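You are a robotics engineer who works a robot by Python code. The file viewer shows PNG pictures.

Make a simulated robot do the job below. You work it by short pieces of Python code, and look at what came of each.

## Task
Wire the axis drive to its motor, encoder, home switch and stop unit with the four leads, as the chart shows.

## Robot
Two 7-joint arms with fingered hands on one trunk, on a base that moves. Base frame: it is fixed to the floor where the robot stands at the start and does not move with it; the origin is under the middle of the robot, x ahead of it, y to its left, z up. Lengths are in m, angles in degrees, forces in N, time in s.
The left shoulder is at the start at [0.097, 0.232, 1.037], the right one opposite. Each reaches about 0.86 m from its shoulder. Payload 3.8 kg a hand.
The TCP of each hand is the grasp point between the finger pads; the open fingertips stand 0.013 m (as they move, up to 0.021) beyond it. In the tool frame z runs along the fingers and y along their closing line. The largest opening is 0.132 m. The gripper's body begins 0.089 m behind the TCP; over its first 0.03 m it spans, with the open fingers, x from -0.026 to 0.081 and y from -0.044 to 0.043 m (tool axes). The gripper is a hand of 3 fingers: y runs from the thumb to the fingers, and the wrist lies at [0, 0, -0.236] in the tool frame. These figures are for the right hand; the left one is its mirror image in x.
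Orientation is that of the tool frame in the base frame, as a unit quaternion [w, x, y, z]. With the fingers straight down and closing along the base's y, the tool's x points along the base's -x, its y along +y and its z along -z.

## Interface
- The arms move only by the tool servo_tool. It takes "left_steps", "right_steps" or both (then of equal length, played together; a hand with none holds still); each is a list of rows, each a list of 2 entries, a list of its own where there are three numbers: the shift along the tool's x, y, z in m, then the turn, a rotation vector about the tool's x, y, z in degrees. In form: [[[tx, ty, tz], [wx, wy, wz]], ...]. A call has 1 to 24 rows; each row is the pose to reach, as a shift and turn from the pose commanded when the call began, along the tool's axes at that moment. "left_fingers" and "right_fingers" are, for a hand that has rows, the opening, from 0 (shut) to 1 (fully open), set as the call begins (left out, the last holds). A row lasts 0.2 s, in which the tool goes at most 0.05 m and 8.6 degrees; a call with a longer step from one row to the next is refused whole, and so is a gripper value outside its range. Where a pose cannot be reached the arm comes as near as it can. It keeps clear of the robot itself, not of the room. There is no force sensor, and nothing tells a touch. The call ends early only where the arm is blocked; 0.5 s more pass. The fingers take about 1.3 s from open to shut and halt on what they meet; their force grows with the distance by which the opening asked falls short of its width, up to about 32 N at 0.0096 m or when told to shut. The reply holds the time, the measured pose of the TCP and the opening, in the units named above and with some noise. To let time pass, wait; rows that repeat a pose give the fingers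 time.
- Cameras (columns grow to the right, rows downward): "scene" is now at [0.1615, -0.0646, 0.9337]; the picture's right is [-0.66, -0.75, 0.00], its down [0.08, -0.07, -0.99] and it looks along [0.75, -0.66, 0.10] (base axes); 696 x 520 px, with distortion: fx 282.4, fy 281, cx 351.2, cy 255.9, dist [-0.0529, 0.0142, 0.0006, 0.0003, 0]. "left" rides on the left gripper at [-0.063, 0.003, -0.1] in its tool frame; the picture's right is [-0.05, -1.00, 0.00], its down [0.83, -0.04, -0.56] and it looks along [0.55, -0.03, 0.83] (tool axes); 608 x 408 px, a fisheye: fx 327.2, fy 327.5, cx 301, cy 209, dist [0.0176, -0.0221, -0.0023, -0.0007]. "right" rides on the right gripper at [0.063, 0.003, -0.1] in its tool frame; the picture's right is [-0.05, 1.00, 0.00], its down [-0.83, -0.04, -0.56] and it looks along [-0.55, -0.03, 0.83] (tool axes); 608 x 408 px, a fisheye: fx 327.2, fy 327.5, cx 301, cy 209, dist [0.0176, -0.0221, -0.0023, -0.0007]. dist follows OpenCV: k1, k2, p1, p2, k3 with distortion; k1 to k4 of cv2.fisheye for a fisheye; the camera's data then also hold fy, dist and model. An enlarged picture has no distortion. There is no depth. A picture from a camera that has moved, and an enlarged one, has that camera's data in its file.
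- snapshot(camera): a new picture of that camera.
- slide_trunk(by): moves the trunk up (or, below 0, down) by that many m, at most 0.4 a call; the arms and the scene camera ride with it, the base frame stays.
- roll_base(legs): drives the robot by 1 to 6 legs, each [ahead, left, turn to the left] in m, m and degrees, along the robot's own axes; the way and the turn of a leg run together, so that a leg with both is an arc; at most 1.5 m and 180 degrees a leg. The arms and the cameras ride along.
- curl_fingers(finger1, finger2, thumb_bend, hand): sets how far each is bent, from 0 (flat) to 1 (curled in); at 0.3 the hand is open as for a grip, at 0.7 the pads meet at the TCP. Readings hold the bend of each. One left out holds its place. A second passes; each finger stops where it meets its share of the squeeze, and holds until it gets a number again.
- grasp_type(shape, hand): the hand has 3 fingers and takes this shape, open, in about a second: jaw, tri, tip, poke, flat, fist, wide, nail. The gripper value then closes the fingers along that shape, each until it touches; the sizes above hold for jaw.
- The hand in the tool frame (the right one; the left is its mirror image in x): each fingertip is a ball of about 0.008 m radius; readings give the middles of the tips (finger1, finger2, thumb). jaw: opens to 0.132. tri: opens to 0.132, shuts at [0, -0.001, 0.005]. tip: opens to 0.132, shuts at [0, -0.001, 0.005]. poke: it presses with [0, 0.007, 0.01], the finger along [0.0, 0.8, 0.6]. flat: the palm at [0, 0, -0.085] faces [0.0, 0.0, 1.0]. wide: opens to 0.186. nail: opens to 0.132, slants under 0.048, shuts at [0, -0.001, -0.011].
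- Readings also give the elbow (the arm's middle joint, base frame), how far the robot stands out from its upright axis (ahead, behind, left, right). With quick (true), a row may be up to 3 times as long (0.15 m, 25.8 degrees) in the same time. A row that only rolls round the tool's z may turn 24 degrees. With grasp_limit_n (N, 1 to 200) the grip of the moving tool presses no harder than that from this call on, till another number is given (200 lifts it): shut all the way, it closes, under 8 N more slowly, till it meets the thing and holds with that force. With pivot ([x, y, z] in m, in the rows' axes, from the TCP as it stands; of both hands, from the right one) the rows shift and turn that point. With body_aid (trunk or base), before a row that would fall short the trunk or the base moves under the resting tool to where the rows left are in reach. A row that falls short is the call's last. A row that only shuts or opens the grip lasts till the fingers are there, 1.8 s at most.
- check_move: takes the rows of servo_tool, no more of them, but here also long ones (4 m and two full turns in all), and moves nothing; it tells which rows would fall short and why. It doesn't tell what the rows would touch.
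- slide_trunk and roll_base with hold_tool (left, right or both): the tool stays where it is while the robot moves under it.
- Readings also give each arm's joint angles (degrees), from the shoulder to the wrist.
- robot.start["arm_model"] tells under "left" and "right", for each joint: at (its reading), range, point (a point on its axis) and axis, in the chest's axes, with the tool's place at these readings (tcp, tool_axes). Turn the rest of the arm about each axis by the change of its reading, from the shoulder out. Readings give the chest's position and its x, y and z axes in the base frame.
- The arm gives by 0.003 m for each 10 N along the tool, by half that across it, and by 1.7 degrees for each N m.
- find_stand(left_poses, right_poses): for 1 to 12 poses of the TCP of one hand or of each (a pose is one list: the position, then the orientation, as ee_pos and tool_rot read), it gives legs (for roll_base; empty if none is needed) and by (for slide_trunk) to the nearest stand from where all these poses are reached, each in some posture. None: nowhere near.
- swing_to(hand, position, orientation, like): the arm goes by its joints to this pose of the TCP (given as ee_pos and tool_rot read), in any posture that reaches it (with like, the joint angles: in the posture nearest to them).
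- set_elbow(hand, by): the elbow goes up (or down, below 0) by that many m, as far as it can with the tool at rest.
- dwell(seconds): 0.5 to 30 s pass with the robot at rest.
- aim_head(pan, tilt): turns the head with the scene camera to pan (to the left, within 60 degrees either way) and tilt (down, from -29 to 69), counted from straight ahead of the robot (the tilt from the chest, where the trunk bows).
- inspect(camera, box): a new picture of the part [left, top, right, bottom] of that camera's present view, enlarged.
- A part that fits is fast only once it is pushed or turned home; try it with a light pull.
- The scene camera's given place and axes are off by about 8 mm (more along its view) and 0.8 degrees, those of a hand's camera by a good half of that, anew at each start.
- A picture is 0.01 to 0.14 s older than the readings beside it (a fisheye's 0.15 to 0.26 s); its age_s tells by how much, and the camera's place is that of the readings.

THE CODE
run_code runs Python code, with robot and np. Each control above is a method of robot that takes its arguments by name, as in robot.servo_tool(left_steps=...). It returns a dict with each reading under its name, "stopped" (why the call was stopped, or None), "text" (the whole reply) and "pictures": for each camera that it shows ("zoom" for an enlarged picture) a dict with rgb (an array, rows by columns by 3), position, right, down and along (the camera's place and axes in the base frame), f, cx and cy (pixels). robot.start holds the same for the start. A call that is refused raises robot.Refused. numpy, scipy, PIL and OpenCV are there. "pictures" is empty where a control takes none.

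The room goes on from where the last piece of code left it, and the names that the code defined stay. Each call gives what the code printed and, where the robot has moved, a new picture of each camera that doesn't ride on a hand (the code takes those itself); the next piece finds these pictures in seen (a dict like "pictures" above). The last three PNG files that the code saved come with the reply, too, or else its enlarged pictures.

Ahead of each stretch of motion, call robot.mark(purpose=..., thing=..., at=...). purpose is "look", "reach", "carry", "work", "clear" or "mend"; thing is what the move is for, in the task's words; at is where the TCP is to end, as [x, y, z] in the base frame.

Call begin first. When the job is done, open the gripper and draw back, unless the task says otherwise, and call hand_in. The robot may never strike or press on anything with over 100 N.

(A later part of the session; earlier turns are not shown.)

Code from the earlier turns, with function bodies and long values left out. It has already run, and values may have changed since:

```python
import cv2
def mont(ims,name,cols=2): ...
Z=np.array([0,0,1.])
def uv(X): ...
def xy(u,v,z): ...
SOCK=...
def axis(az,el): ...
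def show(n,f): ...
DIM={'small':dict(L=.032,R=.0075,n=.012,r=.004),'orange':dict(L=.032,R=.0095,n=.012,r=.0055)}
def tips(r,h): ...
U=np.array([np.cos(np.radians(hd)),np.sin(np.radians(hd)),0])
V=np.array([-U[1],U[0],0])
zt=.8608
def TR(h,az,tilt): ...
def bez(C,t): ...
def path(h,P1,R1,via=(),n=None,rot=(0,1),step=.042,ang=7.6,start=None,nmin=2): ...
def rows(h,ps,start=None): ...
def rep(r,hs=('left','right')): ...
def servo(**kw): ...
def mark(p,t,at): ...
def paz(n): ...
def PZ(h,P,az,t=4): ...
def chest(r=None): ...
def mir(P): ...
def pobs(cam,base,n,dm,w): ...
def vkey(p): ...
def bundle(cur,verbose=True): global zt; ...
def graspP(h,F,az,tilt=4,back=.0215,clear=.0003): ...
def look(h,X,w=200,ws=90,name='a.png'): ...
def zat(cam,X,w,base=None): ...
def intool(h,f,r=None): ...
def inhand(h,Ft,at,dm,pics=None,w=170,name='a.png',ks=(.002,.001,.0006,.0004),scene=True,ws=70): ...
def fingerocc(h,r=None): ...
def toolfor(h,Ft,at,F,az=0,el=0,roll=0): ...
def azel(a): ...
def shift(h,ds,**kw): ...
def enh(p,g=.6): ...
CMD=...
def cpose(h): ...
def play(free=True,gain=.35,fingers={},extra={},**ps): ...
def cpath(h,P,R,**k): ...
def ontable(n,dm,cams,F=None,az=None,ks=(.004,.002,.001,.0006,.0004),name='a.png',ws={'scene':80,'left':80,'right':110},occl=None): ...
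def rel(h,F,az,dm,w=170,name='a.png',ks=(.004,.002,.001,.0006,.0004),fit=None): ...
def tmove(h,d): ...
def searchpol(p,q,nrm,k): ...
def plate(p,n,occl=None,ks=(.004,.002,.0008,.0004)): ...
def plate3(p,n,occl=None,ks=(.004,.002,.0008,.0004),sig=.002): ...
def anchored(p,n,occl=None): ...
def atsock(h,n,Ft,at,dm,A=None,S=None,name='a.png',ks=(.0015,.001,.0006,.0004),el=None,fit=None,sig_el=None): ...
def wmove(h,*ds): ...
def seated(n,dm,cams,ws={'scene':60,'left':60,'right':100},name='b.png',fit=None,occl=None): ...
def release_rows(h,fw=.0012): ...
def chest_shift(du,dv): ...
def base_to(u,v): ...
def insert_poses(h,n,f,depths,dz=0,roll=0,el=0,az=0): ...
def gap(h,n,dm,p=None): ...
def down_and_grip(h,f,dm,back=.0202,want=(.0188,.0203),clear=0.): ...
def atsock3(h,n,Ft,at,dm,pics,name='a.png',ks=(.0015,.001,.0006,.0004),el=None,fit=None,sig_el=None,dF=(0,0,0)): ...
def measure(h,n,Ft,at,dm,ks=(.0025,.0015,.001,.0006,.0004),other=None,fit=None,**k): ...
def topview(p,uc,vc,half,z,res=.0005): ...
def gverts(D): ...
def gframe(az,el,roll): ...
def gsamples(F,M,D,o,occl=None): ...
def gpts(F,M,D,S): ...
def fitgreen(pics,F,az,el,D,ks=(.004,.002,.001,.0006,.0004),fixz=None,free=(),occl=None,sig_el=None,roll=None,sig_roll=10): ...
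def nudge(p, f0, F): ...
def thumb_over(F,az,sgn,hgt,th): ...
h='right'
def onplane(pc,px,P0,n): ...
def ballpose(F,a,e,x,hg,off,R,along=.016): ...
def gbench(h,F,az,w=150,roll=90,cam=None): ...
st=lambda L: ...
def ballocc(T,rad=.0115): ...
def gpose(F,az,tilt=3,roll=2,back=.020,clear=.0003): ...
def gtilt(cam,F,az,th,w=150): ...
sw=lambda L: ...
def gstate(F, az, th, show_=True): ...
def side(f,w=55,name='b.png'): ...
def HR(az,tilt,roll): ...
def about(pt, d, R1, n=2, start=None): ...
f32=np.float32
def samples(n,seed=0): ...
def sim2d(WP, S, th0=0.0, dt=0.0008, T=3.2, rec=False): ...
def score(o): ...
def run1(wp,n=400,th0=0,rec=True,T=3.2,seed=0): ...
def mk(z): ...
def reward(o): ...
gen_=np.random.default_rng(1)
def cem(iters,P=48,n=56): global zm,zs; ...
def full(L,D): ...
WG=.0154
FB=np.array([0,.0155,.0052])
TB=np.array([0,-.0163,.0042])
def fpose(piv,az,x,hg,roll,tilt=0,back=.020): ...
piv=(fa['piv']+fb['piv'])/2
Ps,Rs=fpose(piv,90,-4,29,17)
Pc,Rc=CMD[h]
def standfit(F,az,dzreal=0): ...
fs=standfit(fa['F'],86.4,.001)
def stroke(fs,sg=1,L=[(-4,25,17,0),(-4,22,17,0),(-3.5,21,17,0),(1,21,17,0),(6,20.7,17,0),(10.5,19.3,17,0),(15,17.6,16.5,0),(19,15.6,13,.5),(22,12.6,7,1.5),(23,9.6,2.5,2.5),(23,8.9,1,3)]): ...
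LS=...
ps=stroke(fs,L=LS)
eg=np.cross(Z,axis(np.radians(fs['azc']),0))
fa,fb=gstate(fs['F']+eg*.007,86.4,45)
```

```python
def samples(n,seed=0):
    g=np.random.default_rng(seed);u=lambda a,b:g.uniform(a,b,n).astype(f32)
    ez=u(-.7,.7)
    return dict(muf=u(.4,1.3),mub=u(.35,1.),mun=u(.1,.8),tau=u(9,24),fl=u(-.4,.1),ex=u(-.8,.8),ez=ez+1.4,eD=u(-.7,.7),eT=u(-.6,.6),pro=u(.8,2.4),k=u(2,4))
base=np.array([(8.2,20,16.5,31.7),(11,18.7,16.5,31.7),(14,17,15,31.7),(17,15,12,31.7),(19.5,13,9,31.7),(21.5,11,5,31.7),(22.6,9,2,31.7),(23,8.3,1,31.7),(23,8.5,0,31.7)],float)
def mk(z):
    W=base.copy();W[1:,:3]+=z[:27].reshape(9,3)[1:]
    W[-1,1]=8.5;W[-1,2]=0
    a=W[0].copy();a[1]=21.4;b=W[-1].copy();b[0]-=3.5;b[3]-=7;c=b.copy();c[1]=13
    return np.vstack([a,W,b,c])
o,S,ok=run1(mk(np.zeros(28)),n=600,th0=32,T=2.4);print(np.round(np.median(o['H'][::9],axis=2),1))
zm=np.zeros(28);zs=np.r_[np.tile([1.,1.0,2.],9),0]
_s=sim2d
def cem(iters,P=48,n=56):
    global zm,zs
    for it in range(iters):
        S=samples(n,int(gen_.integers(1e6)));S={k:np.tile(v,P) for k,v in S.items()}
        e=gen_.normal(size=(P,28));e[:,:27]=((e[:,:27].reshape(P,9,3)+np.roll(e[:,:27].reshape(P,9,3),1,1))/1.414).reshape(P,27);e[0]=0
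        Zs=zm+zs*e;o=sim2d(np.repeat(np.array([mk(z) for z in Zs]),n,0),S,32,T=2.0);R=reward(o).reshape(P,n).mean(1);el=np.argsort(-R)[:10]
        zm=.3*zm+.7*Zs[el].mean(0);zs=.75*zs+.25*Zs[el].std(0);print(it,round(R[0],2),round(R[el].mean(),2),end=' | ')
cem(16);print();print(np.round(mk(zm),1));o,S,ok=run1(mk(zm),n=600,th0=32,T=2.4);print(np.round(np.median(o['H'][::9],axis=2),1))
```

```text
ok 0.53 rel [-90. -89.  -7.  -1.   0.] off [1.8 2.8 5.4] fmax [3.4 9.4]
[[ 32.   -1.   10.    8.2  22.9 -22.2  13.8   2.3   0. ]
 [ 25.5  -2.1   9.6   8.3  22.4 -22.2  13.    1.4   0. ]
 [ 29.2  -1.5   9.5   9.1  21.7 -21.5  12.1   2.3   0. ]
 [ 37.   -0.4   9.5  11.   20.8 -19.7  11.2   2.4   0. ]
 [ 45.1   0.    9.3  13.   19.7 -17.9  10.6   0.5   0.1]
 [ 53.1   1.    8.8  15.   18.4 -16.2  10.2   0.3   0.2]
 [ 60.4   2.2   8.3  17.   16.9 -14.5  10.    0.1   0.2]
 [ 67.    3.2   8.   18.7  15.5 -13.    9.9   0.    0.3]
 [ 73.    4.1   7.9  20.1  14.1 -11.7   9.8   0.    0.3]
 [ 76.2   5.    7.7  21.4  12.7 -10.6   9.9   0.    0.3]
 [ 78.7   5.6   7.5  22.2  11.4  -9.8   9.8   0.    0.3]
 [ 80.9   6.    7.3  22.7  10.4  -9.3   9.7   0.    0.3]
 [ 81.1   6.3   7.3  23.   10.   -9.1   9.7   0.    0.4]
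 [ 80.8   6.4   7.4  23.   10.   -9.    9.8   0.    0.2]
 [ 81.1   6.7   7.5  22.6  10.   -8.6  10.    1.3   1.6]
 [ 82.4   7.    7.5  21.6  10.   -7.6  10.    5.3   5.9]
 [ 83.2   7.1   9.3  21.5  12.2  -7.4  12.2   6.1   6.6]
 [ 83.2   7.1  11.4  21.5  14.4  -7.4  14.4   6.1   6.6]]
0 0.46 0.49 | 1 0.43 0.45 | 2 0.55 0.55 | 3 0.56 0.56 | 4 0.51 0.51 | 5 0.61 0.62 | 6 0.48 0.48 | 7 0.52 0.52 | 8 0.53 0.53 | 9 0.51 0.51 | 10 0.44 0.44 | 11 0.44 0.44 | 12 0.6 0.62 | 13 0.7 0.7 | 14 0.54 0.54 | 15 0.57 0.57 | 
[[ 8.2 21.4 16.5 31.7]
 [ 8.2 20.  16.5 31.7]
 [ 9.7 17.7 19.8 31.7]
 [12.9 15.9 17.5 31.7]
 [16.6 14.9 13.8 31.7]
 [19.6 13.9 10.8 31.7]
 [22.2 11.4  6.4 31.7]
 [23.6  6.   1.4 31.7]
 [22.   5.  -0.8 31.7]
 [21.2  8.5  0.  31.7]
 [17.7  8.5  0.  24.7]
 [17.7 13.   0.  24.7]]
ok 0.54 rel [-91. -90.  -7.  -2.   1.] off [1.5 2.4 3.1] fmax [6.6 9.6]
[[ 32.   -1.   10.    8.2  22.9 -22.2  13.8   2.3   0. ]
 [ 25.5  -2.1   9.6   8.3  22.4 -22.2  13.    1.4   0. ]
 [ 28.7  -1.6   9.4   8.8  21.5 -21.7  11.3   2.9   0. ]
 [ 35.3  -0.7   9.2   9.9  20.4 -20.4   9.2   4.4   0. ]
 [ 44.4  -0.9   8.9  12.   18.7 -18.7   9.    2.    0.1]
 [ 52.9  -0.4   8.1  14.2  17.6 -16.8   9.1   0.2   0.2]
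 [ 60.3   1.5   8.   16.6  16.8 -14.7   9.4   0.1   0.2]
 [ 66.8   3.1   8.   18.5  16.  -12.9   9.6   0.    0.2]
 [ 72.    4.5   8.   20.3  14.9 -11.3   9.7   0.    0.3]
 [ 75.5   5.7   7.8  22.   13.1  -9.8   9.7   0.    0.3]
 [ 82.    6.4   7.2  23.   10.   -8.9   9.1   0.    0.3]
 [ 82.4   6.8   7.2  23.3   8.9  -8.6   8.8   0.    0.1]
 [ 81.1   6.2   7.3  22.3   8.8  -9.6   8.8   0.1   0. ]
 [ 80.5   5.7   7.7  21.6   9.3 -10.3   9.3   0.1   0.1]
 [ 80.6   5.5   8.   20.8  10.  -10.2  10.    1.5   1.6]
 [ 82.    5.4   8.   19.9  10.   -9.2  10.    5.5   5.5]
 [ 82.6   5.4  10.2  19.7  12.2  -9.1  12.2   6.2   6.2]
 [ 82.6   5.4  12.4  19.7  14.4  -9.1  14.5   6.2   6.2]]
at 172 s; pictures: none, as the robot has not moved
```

```python
def mk(z):
    W=base.copy();W[1:,:3]+=z[:27].reshape(9,3)[1:]
    W[-1,1]=8.3;W[-1,2]=0
    b=W[-1].copy();b[0]-=3.5;b[3]-=7;c=b.copy();c[1]=13
    return np.vstack([W,b,c])
o,S,ok=run1(mk(np.zeros(28)),n=600,th0=32,T=2.4);print({p:round(float(S[p][~ok].mean()),2) for p in S})
zm=np.zeros(28);zs=np.r_[np.tile([1.,1.0,2.],9),0]
cem(18);print();print(np.round(mk(zm),1));o,S,ok=run1(mk(zm),n=600,th0=32,T=2.4);print(np.round(np.median(o['H'][::9],axis=2),1));print({p:round(float(S[p][~ok].mean()),2) for p in S})
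```

```text
ok 0.99 rel [-7. -4. -2. -1.  0.] off [2.3 3.4 4.1] fmax [11.8 17.5]
{'muf': 0.88, 'mub': 0.36, 'mun': 0.37, 'tau': 15.52, 'fl': -0.26, 'ex': -0.18, 'ez': 1.31, 'eD': 0.13, 'eT': 0.02, 'pro': 1.41, 'k': 2.85}
0 0.75 0.79 | 1 0.79 0.82 | 2 0.8 0.83 | 3 0.82 0.84 | 4 0.83 0.84 | 5 0.82 0.83 | 6 0.83 0.84 | 7 0.85 0.85 | 8 0.84 0.84 | 9 0.87 0.87 | 10 0.86 0.86 | 11 0.87 0.87 | 12 0.88 0.88 | 13 0.83 0.84 | 14 0.86 0.86 | 15 0.86 0.86 | 16 0.84 0.84 | 17 0.86 0.86 | 
[[ 8.2 20.  16.5 31.7]
 [ 8.7 17.3 17.5 31.7]
 [12.4 15.1 15.7 31.7]
 [16.8 13.7 13.9 31.7]
 [18.6 13.  11.1 31.7]
 [21.4 12.   6.1 31.7]
 [23.7  5.1  2.1 31.7]
 [21.9  3.8 -1.  31.7]
 [21.7  8.3  0.  31.7]
 [18.2  8.3  0.  24.7]
 [18.2 13.   0.  24.7]]
ok 1.00 rel [-8. -5. -2. -1.  1.] off [0.9 2.1 3. ] fmax [12.  17.5]
[[ 32.4  -1.1   9.9   8.2  21.5 -22.2  12.4  11.8   0. ]
 [ 32.6  -1.1   9.5   8.9  21.4 -21.8  10.6   4.5   0. ]
 [ 37.3  -0.4   9.3  10.   20.5 -21.    9.4   6.2   0. ]
 [ 46.9   1.1   9.2  12.4  19.1 -19.    9.1   6.1   0. ]
 [ 56.8   2.4   8.9  14.8  17.5 -16.8   9.    4.7   0. ]
 [ 70.9   3.    8.3  17.2  15.8 -14.4   8.9   1.4   0.3]
 [ 73.8   3.7   8.1  18.2  15.1 -13.4   9.1   0.9   0.3]
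 [ 75.3   4.6   7.9  19.4  14.5 -12.4   9.4   0.7   0.4]
 [ 77.1   5.9   7.8  20.9  13.7 -11.    9.8   0.5   0.5]
 [ 85.    6.8   6.8  22.4  11.1  -9.5   9.3   0.7   0.2]
 [ 89.9   7.5   6.2  23.6   8.8  -8.5   8.5   0.1   0.7]
 [ 89.3   7.    6.2  22.9   8.6  -9.1   8.5   0.5   0.2]
 [ 88.9   6.1   6.4  22.1   8.6 -10.    8.7   0.3   0.3]
 [ 88.3   5.9   7.1  21.9   9.4 -10.2   9.4   0.3   0.3]
 [ 88.    5.9   7.6  21.4   9.9  -9.9   9.9   3.2   3.2]
 [ 88.2   5.9   7.6  20.9   9.8  -9.3   9.9   7.7   7.7]
 [ 87.9   5.9  10.2  20.8  12.2  -9.3  12.4   7.8   7.8]
 [ 87.9   5.9  12.3  20.8  14.3  -9.3  14.5   7.8   7.8]]
code144:8: RuntimeWarning: Mean of empty slice.
  cem(18);print();print(np.round(mk(zm),1));o,S,ok=run1(mk(zm),n=600,th0=32,T=2.4);print(np.round(np.median(o['H'][::9],axis=2),1));print({p:round(float(S[p][~ok].mean()),2) for p in S})
{'muf': nan, 'mub': nan, 'mun': nan, 'tau': nan, 'fl': nan, 'ex': nan, 'ez': nan, 'eD': nan, 'eT': nan, 'pro': nan, 'k': nan}
at 172 s; pictures: none, as the robot has not moved
```

```python
L2=[(10.2,18.1,16.5,0),(13,16.2,14.3,0),(16.3,14.5,11.2,0),(19,13,8.5,.5),(21.5,11.3,5.2,1.3),(23,9.2,1.8,2.4),(23,8.7,1,3)]
ps=stroke(fs,L=[(x+2.3,hg,ro,ti) for x,hg,ro,ti in L2]);ps=[(P+axis(np.radians(86.4),0)*.0007,R) for P,R in ps]
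r=play(right=ps+[ps[-1]],free=False)
fa,fb=gstate(fa['F']+eg*.008,86.5,85);g=side(fa,62)
```

```text
t 174.1 stopped None
right [0.7443 0.1262 0.8763] az 86.31 tilt 2.92 roll 2.38 w 0.0134 [151.8, 30.3, -102.3, 92.5, -54.6, 67.5, 85.7] [[0.0117, 0.0159, 0.0047], [-0.0111, 0.0162, 0.0066], [-0.0008, -0.0168, 0.0047]]
right off aim mm [-0.3 -0.6  2.3] deg [0.41 0.08 0.04]
th 85.2 [0.7461 0.1471 0.8677] az 87.2 el 0.0 med 0.06mm inl 0.82 n 104 {'L': 32.0, 'A': 8.0, 'B': 6.2, 'n': 13.0, 'a': 6.0, 'b': 4.0, 'R': 5.9}
in tool: F mm [-20.5  -0.8   9.6] yaw 0.8 pitch 2.9 rear [11.5 -1.3  7.9]
  tips (back,x,h) mm [[32.2, 24.5, 10.8], [9.3, 24.5, 10.1], [20.1, -8.4, 10.1]]
th 86.8 [0.7452 0.1467 0.8675] az 87.2 el -0.0 med 0.09mm inl 0.76 n 93 {'L': 32.0, 'A': 8.0, 'B': 6.2, 'n': 13.0, 'a': 6.0, 'b': 4.0, 'R': 5.9}
in tool: F mm [-20.    0.    9.8] yaw 0.8 pitch 3.0 rear [12.  -0.4  8.2]
  tips (back,x,h) mm [[31.7, 23.8, 10.8], [8.8, 23.8, 10.1], [19.7, -9.1, 10.1]]
roll 2.5
scene [0.7477 0.1501 0.8675] az 98.5 el 0.3 med 0.05mm inl 0.92 n 26 {'L': 32.0, 'A': 8.0, 'B': 6.2, 'n': 13.0, 'a': 6.0, 'b': 4.0, 'R': 5.9}
21.75854169881052 px/mm
at 174 s; pictures: scene, b.png
```

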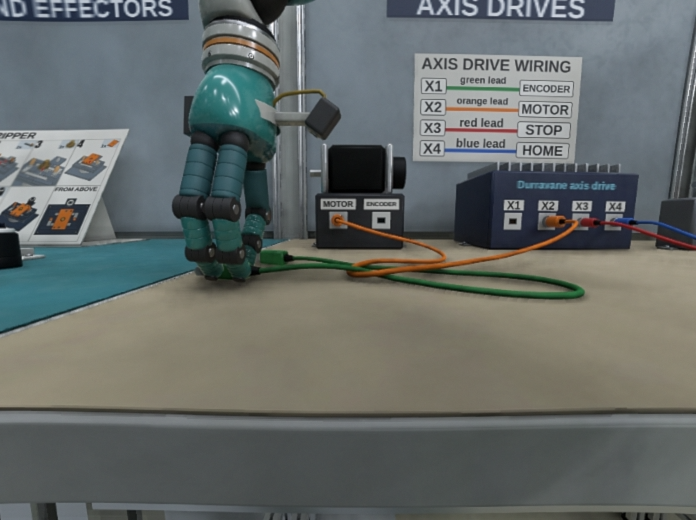

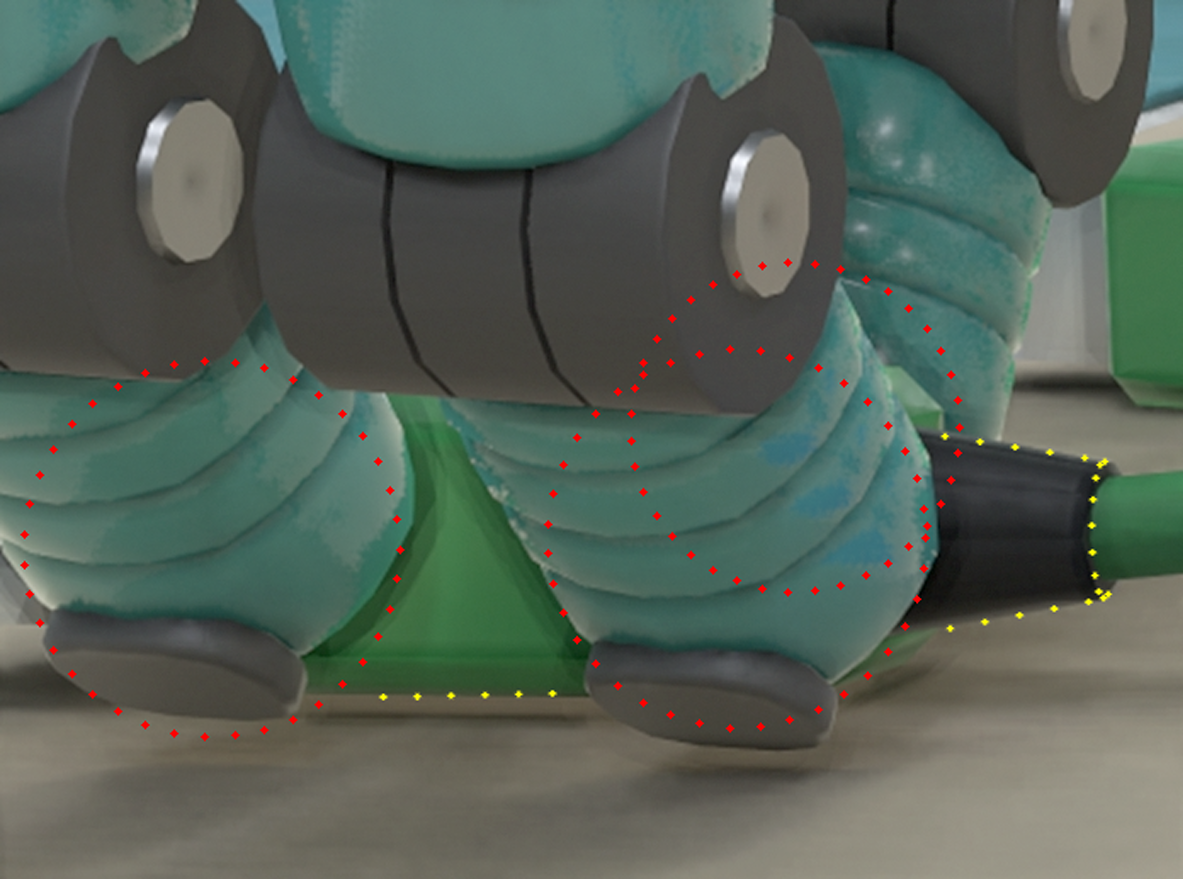

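View /workdir/runs/start0/a.png

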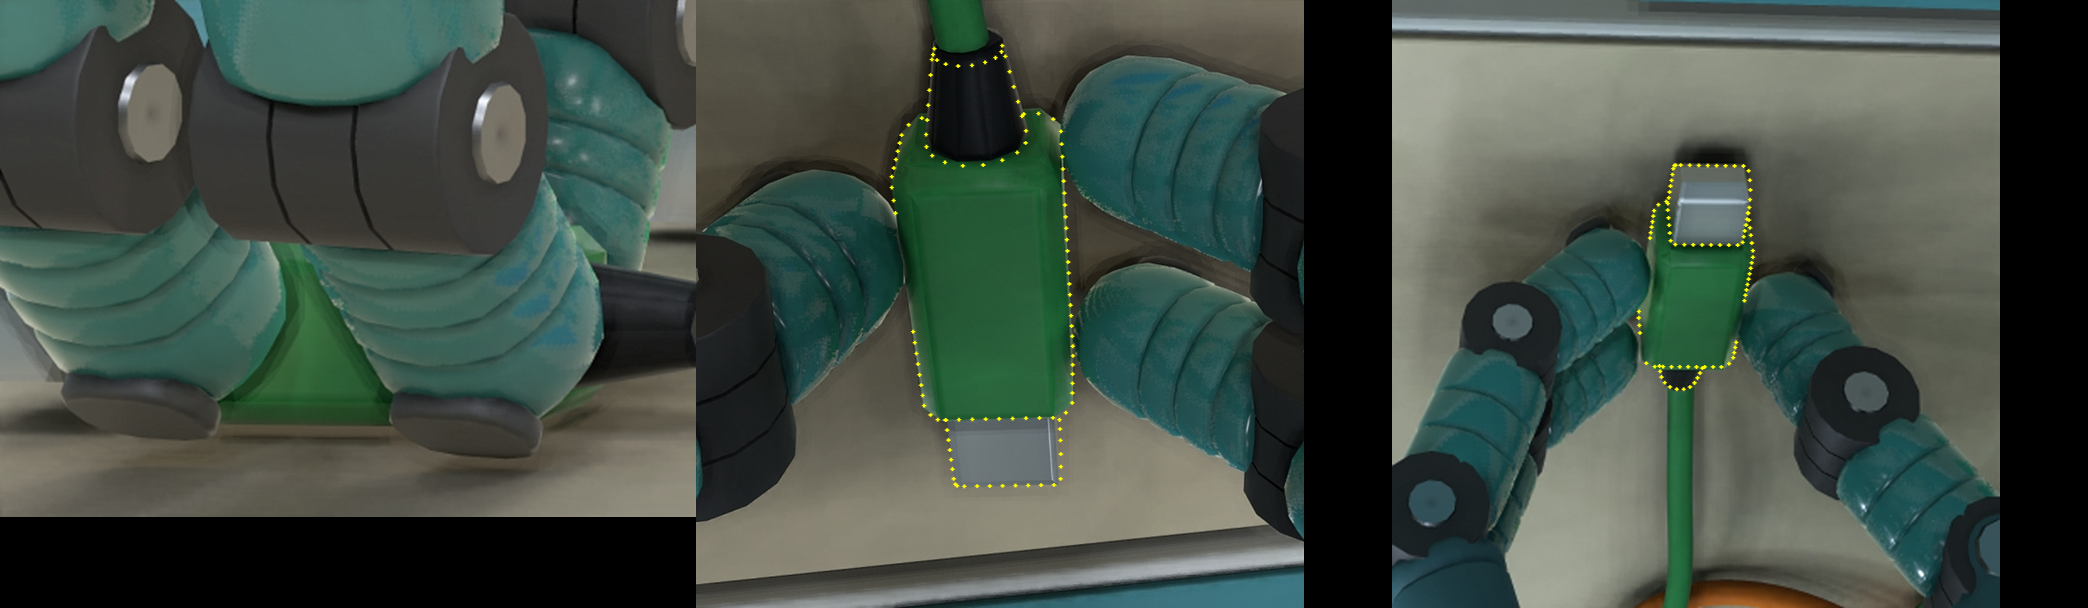

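```python
ps=about(TB,Z*.0014,HR(86.8,3,1.0),1)
mark('reach','green lead plug',ps[-1][0])
r=play(right=ps,free=False)
r=play(right=[CMD[h]],fingers={'right':0},free=False,extra=dict(grasp_limit_n=200))
fa,fb=gstate(fa['F'],87,88)
```

```text
t 174.8 stopped None
right [0.7432 0.1257 0.875 ] az 86.35 tilt 2.99 roll 0.73 w 0.0152 [152.7, 30.4, -102.8, 94.3, -56.0, 66.1, 87.4] [[0.0115, 0.0149, 0.0052], [-0.0111, 0.0162, 0.0066], [-0.0002, -0.0174, 0.0038]]
right off aim mm [-1.3 -1.1  0.1] deg [0.29 0.   0.45]
t 175.5 stopped None
right [0.7435 0.1256 0.8749] az 86.34 tilt 3.01 roll 0.99 w 0.0125 [152.6, 30.4, -102.8, 94.2, -55.8, 66.3, 87.3] [[0.0123, 0.0116, 0.0043], [-0.0115, 0.0126, 0.0046], [-0.0005, -0.0148, 0.0044]]
right off aim mm [-1.  -1.1 -0. ] deg [ 0.03 -0.02  0.46]
th 89.0 [0.7466 0.1465 0.8672] az 87.8 el 0.0 med 0.07mm inl 0.81 n 85 {'L': 32.0, 'A': 8.0, 'B': 6.2, 'n': 13.0, 'a': 6.0, 'b': 4.0, 'R': 5.9}
in tool: F mm [-20.6  -1.9   8.7] yaw 1.4 pitch 3.0 rear [11.4 -2.6  7. ]
  tips (back,x,h) mm [[32.7, 22.1, 9.3], [8.9, 22.5, 10.2], [20.6, -4.6, 9.4]]
th 90.9 [0.7447 0.1467 0.8672] az 88.0 el -0.0 med 0.09mm inl 0.80 n 79 {'L': 32.0, 'A': 8.0, 'B': 6.2, 'n': 13.0, 'a': 6.0, 'b': 4.0, 'R': 5.9}
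in tool: F mm [-20.7   0.    8.8] yaw 1.6 pitch 3.0 rear [11.2 -0.9  7.1]
  tips (back,x,h) mm [[32.9, 20.6, 9.3], [9.1, 20.9, 10.2], [20.8, -6.2, 9.4]]
at 175 s; pictures: scene
```

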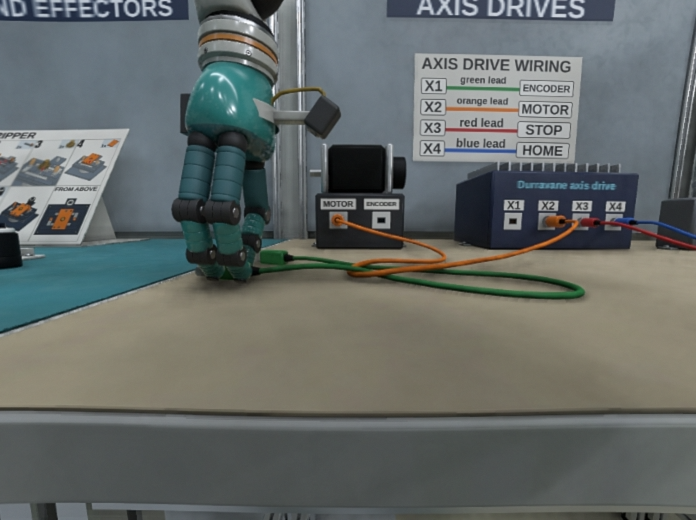

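View /workdir/runs/start0/a.png

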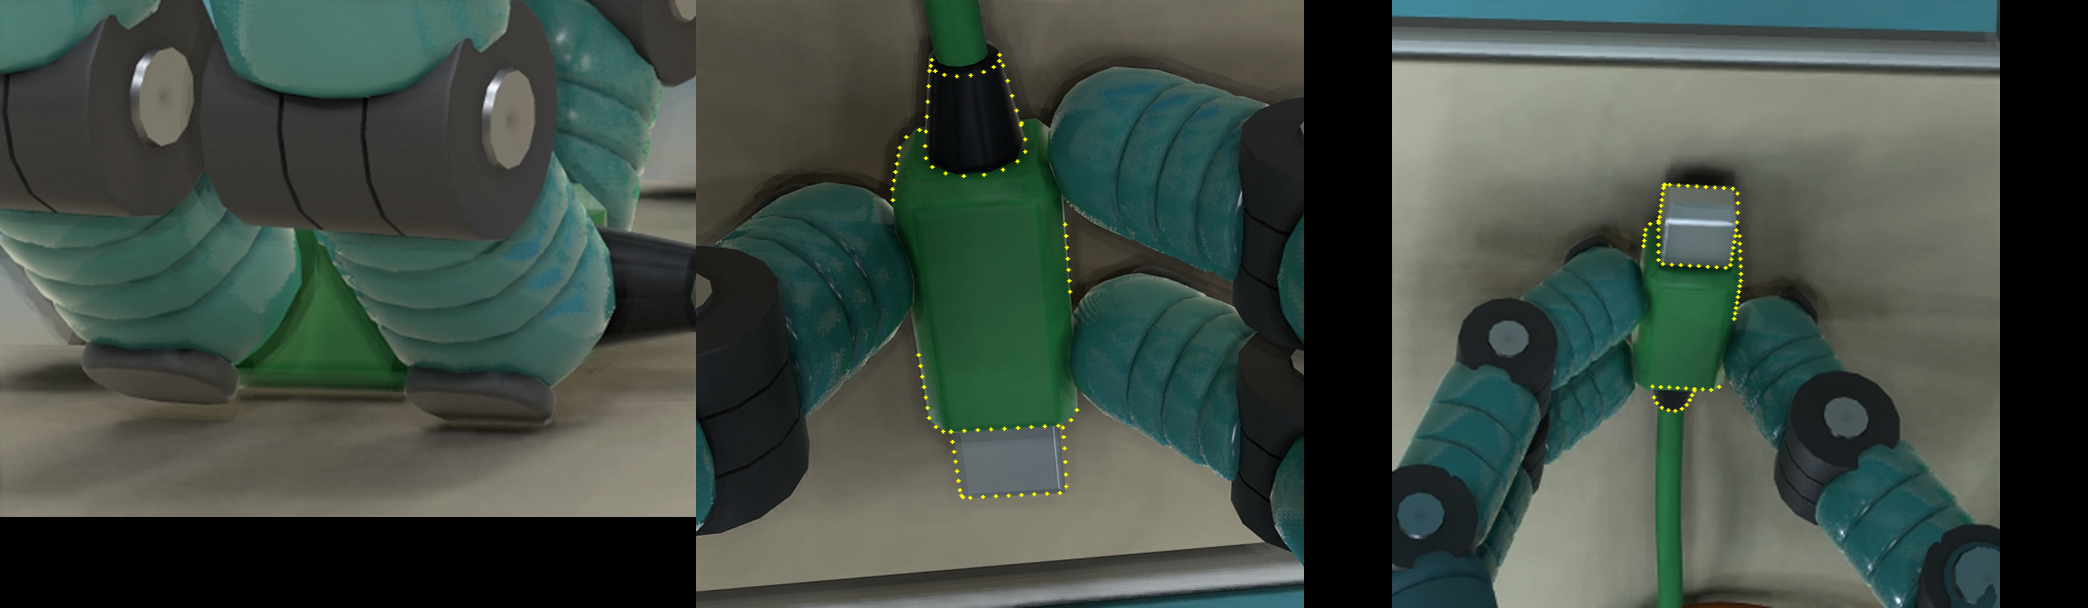

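```python
Ft1=np.array([-.0206,-.0014,.0087]);at1=np.array([-np.cos(np.radians(3)),np.sin(np.radians(1.5)),np.sin(np.radians(3))]);at1/=np.linalg.norm(at1)
A=zat('scene',xy(.78,-.04,.875),300);B=zat('left',xy(.79,-.02,.865),170)
mont([cv2.resize(enh(A,.8),None,fx=1.5,fy=1.5),cv2.resize(enh(B,.8),None,fx=1.28,fy=1.28)],'b.png',2)
print(uv(chest()[0]) if isinstance(chest(),tuple) else chest())
```

```text
[0.3722 0.0253 1.0221]
at 175 s; pictures: none, as the robot has not moved
```

View /workdir/runs/start0/b.png

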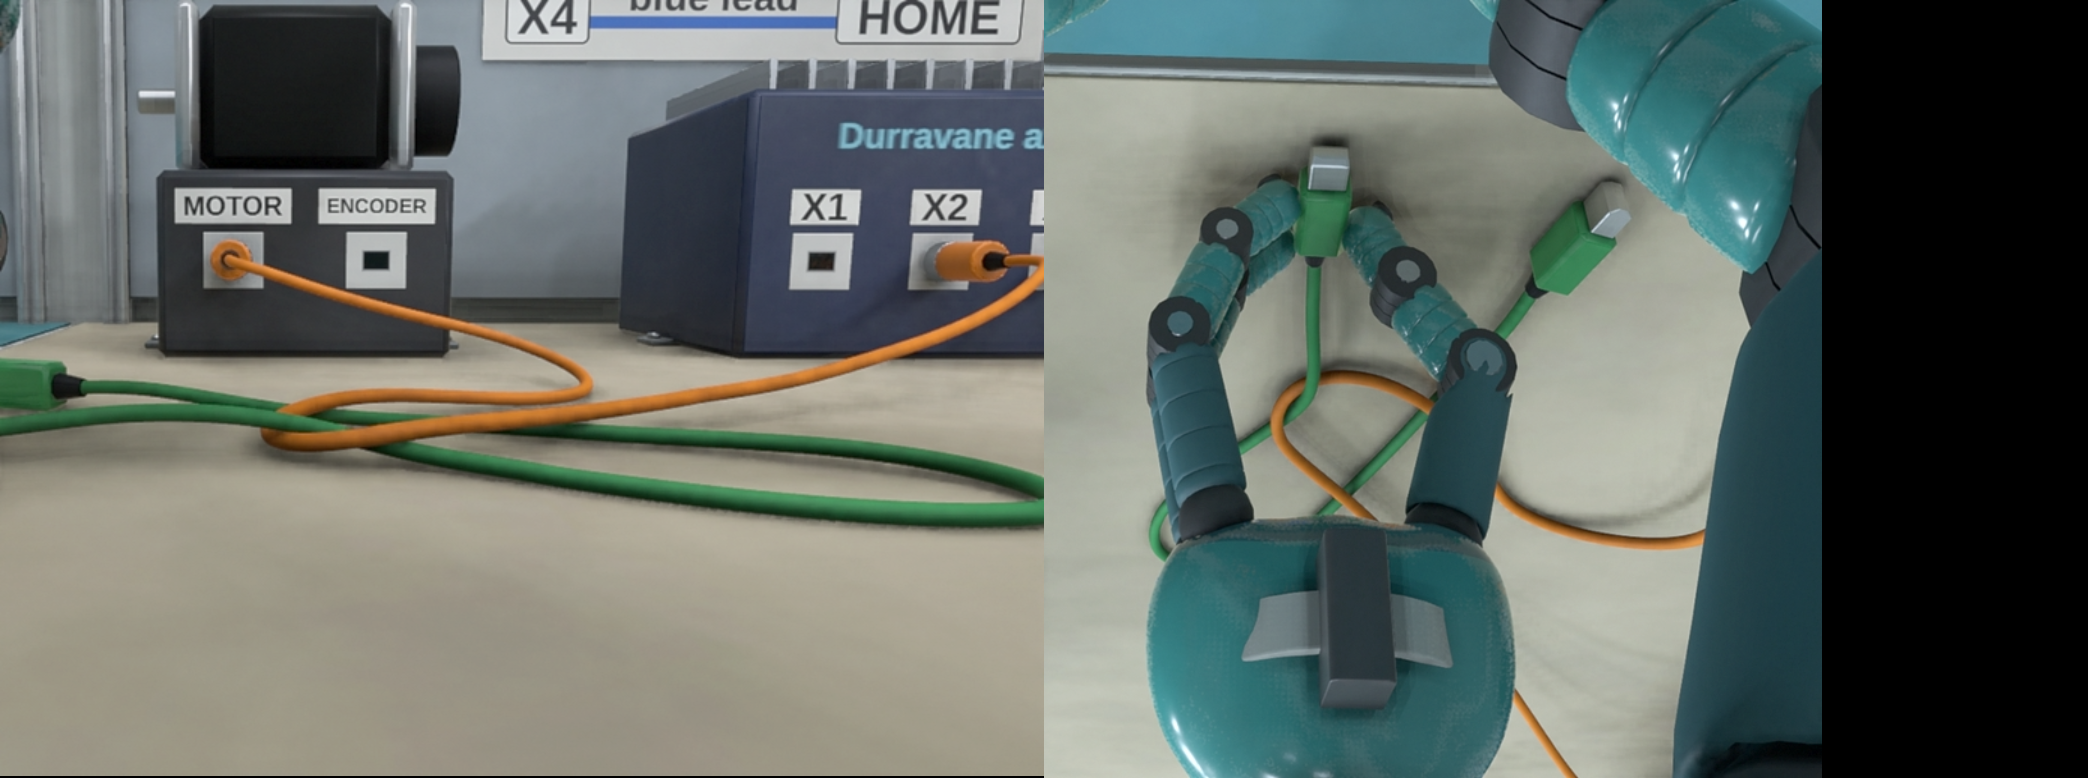

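```python
Pt,Rt=toolfor(h,Ft1,at1,SOCK['X1']-U*.024)
Pc,Rc=CMD[h]
ps=cpath(h,Pt,Rt,via=[Pc+Z*.07+xy(.01,-.005,0),xy(.81,-.03,.945),xy(.87,-.235,.925)],rot=(.08,.85),step=.04)
for p,R in ps: print(np.round(uv(p),3),end='')
print(len(ps));print(robot.check_move(right_steps=rows(h,ps,CMD[h]))['text'][:400])
```

```text
[0.746 0.125 0.884][0.752 0.115 0.9  ][0.761 0.093 0.915][0.771 0.068 0.923][0.781 0.042 0.928][0.791 0.015 0.931][ 0.801 -0.011  0.933][ 0.812 -0.038  0.934][ 0.822 -0.064  0.934][ 0.833 -0.09   0.933][ 0.844 -0.116  0.932][ 0.857 -0.142  0.931][ 0.87  -0.167  0.929][ 0.884 -0.191  0.927][ 0.901 -0.214  0.924][ 0.921 -0.234  0.921][ 0.937 -0.242  0.92 ][ 0.944 -0.243  0.919]18
every row is in reach
right fingertips at the last pose, as now bent (base frame): [[0.757, -0.589, 0.914], [0.779, -0.599, 0.915], [0.756, -0.619, 0.916]]
at 175 s; pictures: scene
```

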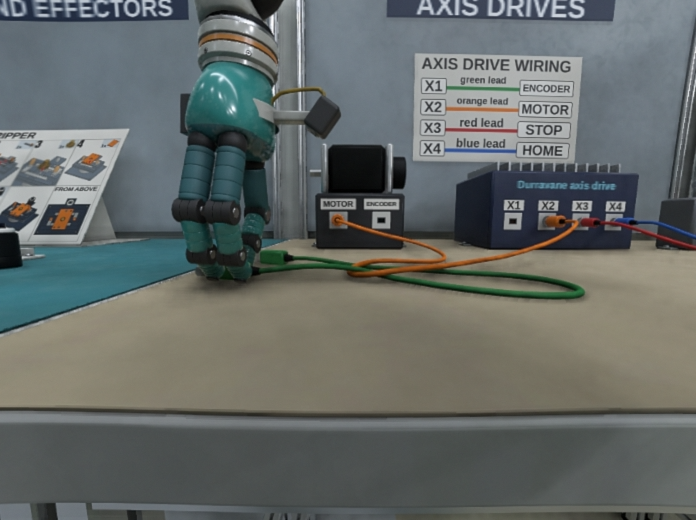

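```python
ps=cpath(h,Pt,Rt,via=[Pc+Z*.07+xy(.015,0,0),xy(.87,.07,.945),xy(.865,-.235,.93)],rot=(.04,.72),step=.042,ang=8.2)
print(len(ps));t=robot.check_move(right_steps=rows(h,ps,CMD[h]))['text'];assert 'every row is in reach' in t,t
mark('carry','green lead plug to X1',Pt)
r=play(right=ps+[ps[-1]])
f=measure(h,'X1',Ft1,at1,'green',fit=fitgreen)
```

```text
18
t 179.6 stopped None
right [ 0.9448 -0.2431  0.9197] az -1.59 tilt 3.06 roll -0.01 w 0.0125 [145.6, 66.7, -113.1, 74.4, -62.4, 81.4, 122.0] [[0.0123, 0.0116, 0.0043], [-0.0115, 0.0126, 0.0046], [0.0, -0.0139, 0.0033]]
right off aim mm [ 1.2 -0.1  0.6] deg [ 0.02 -0.06  0.09]
right plate seen off by mm [-1.7  1.5  0.4] inl 0.92
scene plate seen off by mm [-1.5 -1.3  0.2] inl 1.00
roll -1.2
all [ 0.9678 -0.2452  0.914 ] az -1.9 el 0.2 med 0.07mm inl 0.82 n 119 {'L': 32.0, 'A': 8.0, 'B': 6.2, 'n': 13.0, 'a': 6.0, 'b': 4.0, 'R': 5.9}
in tool: F mm [-20.9   0.    6.5] yaw -0.3 pitch 2.8 rear [11.1  0.2  4.9]
tip-socket mm [-8.83 -0.65  2.56]
at 180 s; pictures: scene, a.png
```

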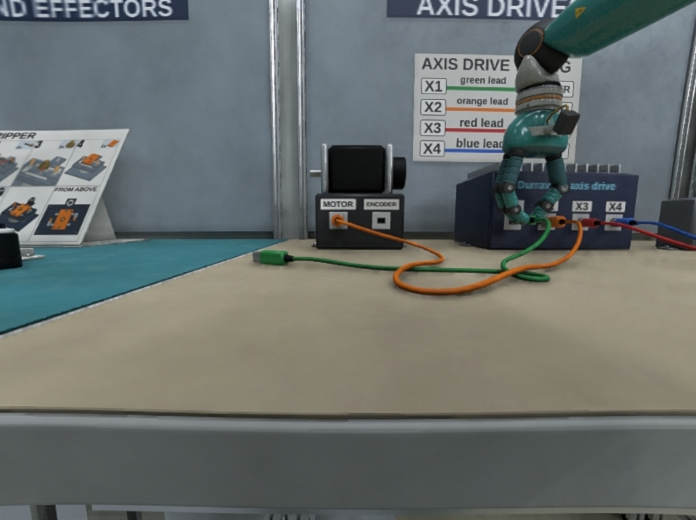

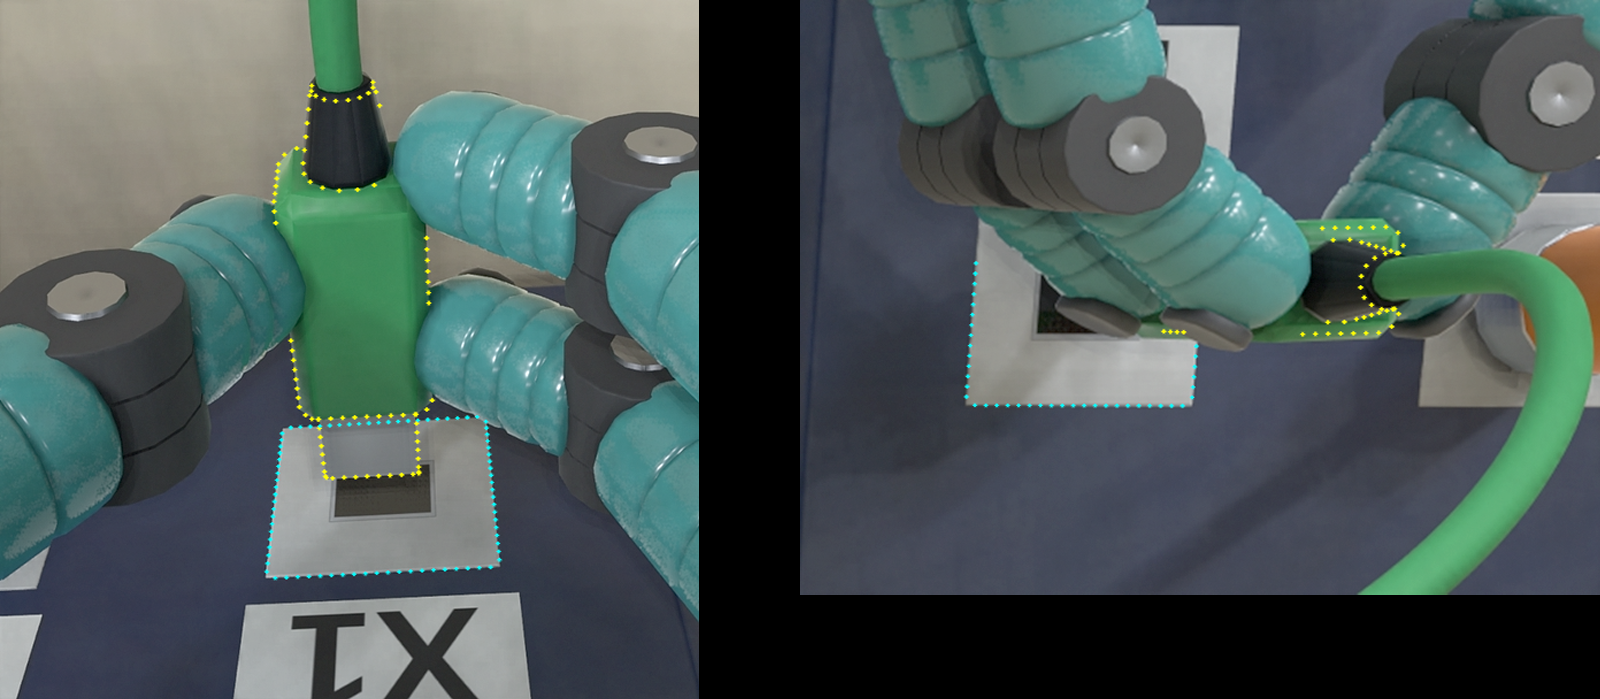

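```python
ps=insert_poses(h,'X1',f,[-.005,-.003,-.003],roll=0)
mark('work','green lead plug into X1',insert_poses(h,'X1',f,[.013])[0][0])
r=play(right=ps,free=False)
f=measure(h,'X1',f['Ft'],f['at'],'green',fit=fitgreen)
```

```text
t 180.2 stopped None
right [ 0.9491 -0.2431  0.9173] az 0.28 tilt 2.83 roll -0.11 w 0.0125 [144.8, 66.0, -112.7, 73.0, -62.2, 81.6, 119.5] [[0.0123, 0.0116, 0.0043], [-0.0115, 0.0126, 0.0046], [0.0, -0.0139, 0.0033]]
right off aim mm [-0.8  0.4  0.4] deg [ 0.11 -0.05  0.06]
right plate seen off by mm [-3.3  1.5 -0. ] inl 0.96
scene plate seen off by mm [-1.1 -1.4  0.3] inl 0.97
roll -3.0
all [ 0.972  -0.245   0.9107] az -0.2 el 0.2 med 0.08mm inl 0.78 n 124 {'L': 32.0, 'A': 8.0, 'B': 6.2, 'n': 13.0, 'a': 6.0, 'b': 4.0, 'R': 5.9}
in tool: F mm [-19.3  -0.5   7.6] yaw -0.5 pitch 2.6 rear [12.6 -0.2  6.1]
tip-socket mm [-4.55 -0.14 -0.75]
at 180 s; pictures: scene, a.png
```

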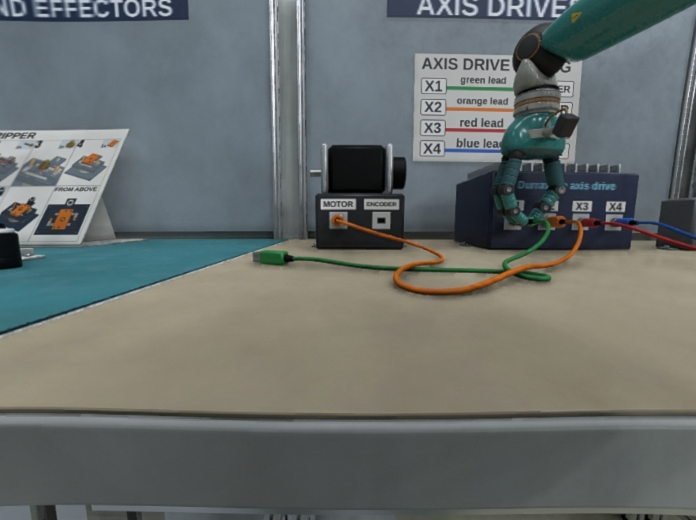

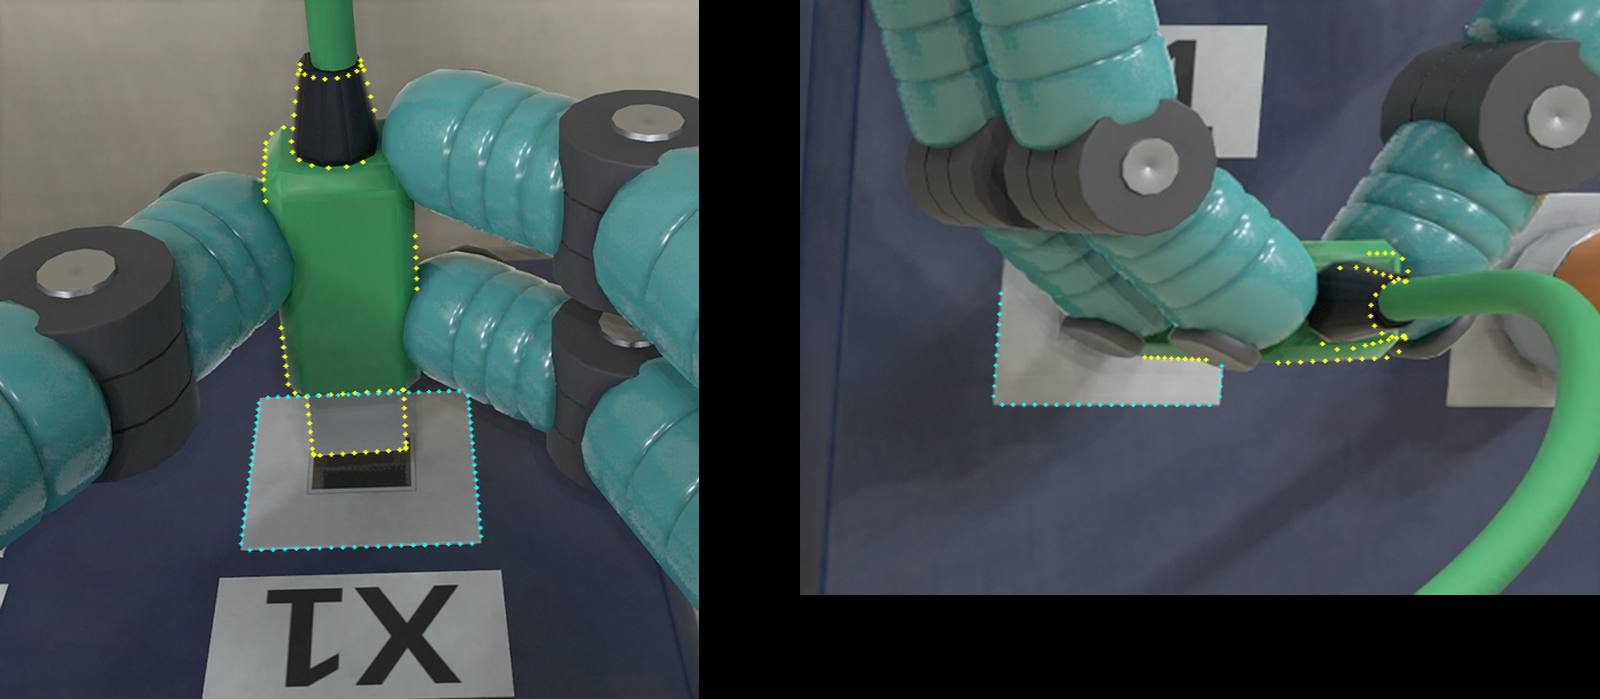

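```python
ps=insert_poses(h,'X1',f,[-.002,.001,.005,.010,.0135,.016,.0172,.0172],dz=-.0004,roll=0)
r=play(right=ps,free=False)
A=zat(h,SOCK['X1']-U*.016,170);B=zat('scene',SOCK['X1']-U*.016,60)
mont([cv2.resize(enh(p,.7),None,fx=1.15,fy=1.15,interpolation=cv2.INTER_CUBIC) for p in (A,B)],'b.png',2)
```

```text
t 181.9 stopped None
right [ 0.9625 -0.2443  0.9189] az 0.41 tilt 1.86 roll 0.04 w 0.0121 [142.8, 62.7, -111.8, 65.9, -60.9, 83.7, 115.7] [[0.0123, 0.0116, 0.0043], [-0.0121, 0.0117, 0.0048], [0.0, -0.0139, 0.0033]]
right off aim mm [-9.2 -0.9  1.6] deg [-0.04  0.69  0.18]
at 182 s; pictures: scene, b.png
```

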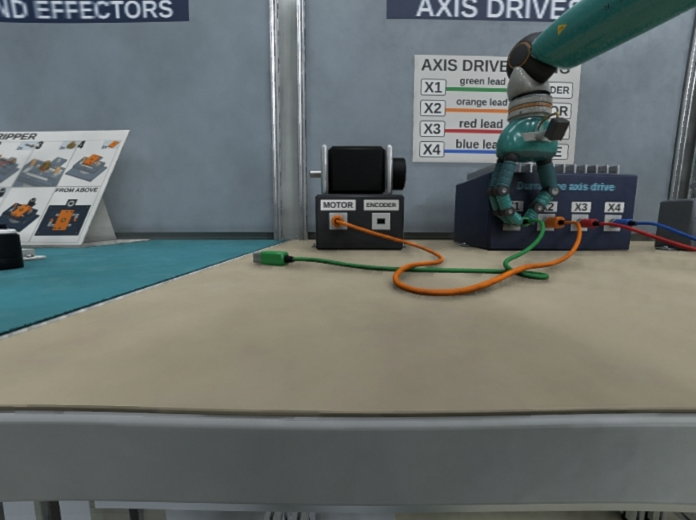

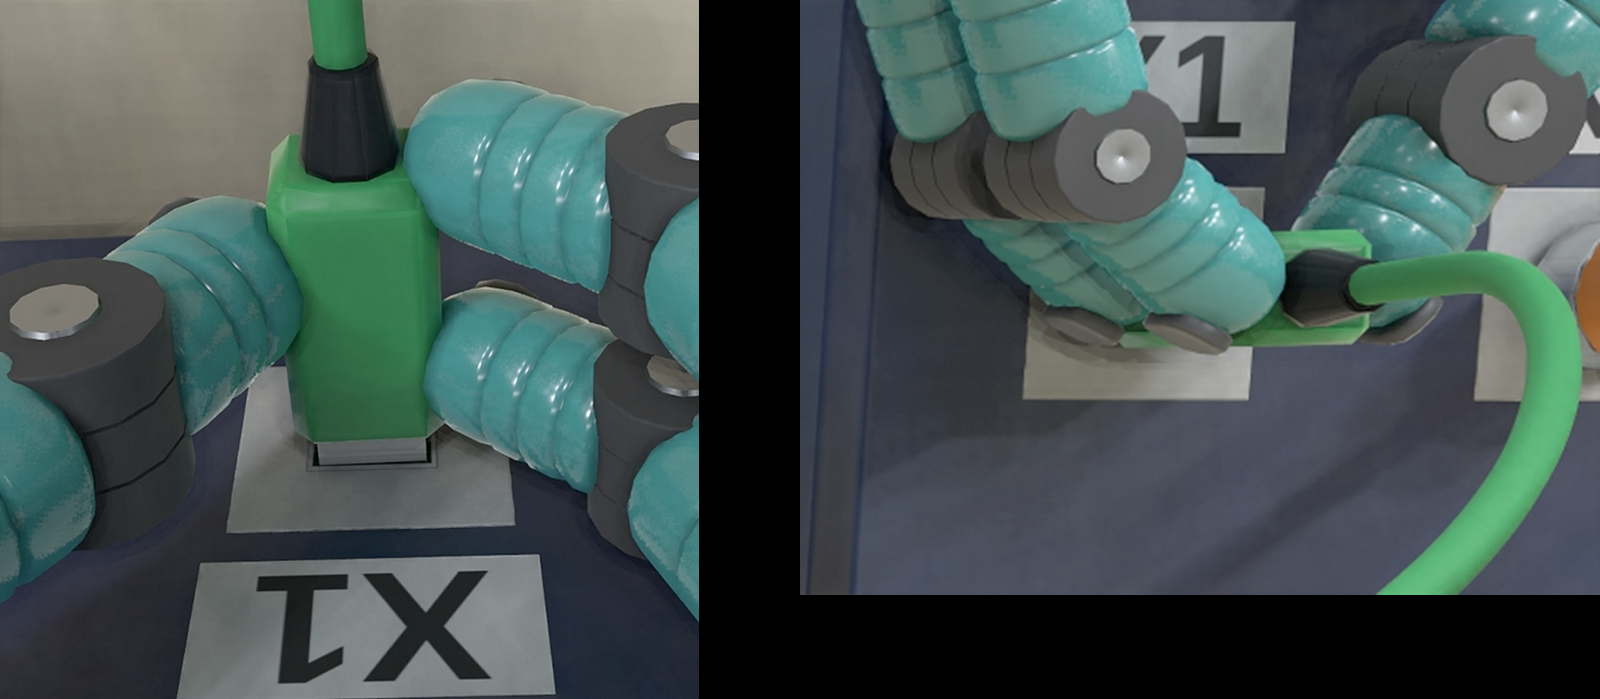

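```python
f2_=measure(h,'X1',f['Ft'],f['at'],'green',fit=fitgreen)
A=zat(h,SOCK['X1']-U*.003,75);B=zat('scene',SOCK['X1']-U*.016+Z*.06,110);C=zat('left',SOCK['X1']-U*.016+Z*.04,70);D_=zat(h,SOCK['X1']+Z*.03+V*.02,330)
mont([enh(p,.7) for p in (A,B,C,D_)],'b.png',2)
```

```text
right plate seen off by mm [-3.3  1.5  0.3] inl 1.00
scene plate seen off by mm [-1.4 -1.2  0.1] inl 1.00
roll -0.4
all [ 0.9835 -0.2444  0.9148] az 0.6 el 3.8 med 0.10mm inl 0.73 n 102 {'L': 32.0, 'A': 8.0, 'B': 6.2, 'n': 13.0, 'a': 6.0, 'b': 4.0, 'R': 5.9}
in tool: F mm [-17.6   1.3   4.4] yaw 0.2 pitch -1.9 rear [14.4  1.1  5.5]
tip-socket mm [6.84 0.59 4.11]
at 182 s; pictures: a.png, b.png
```

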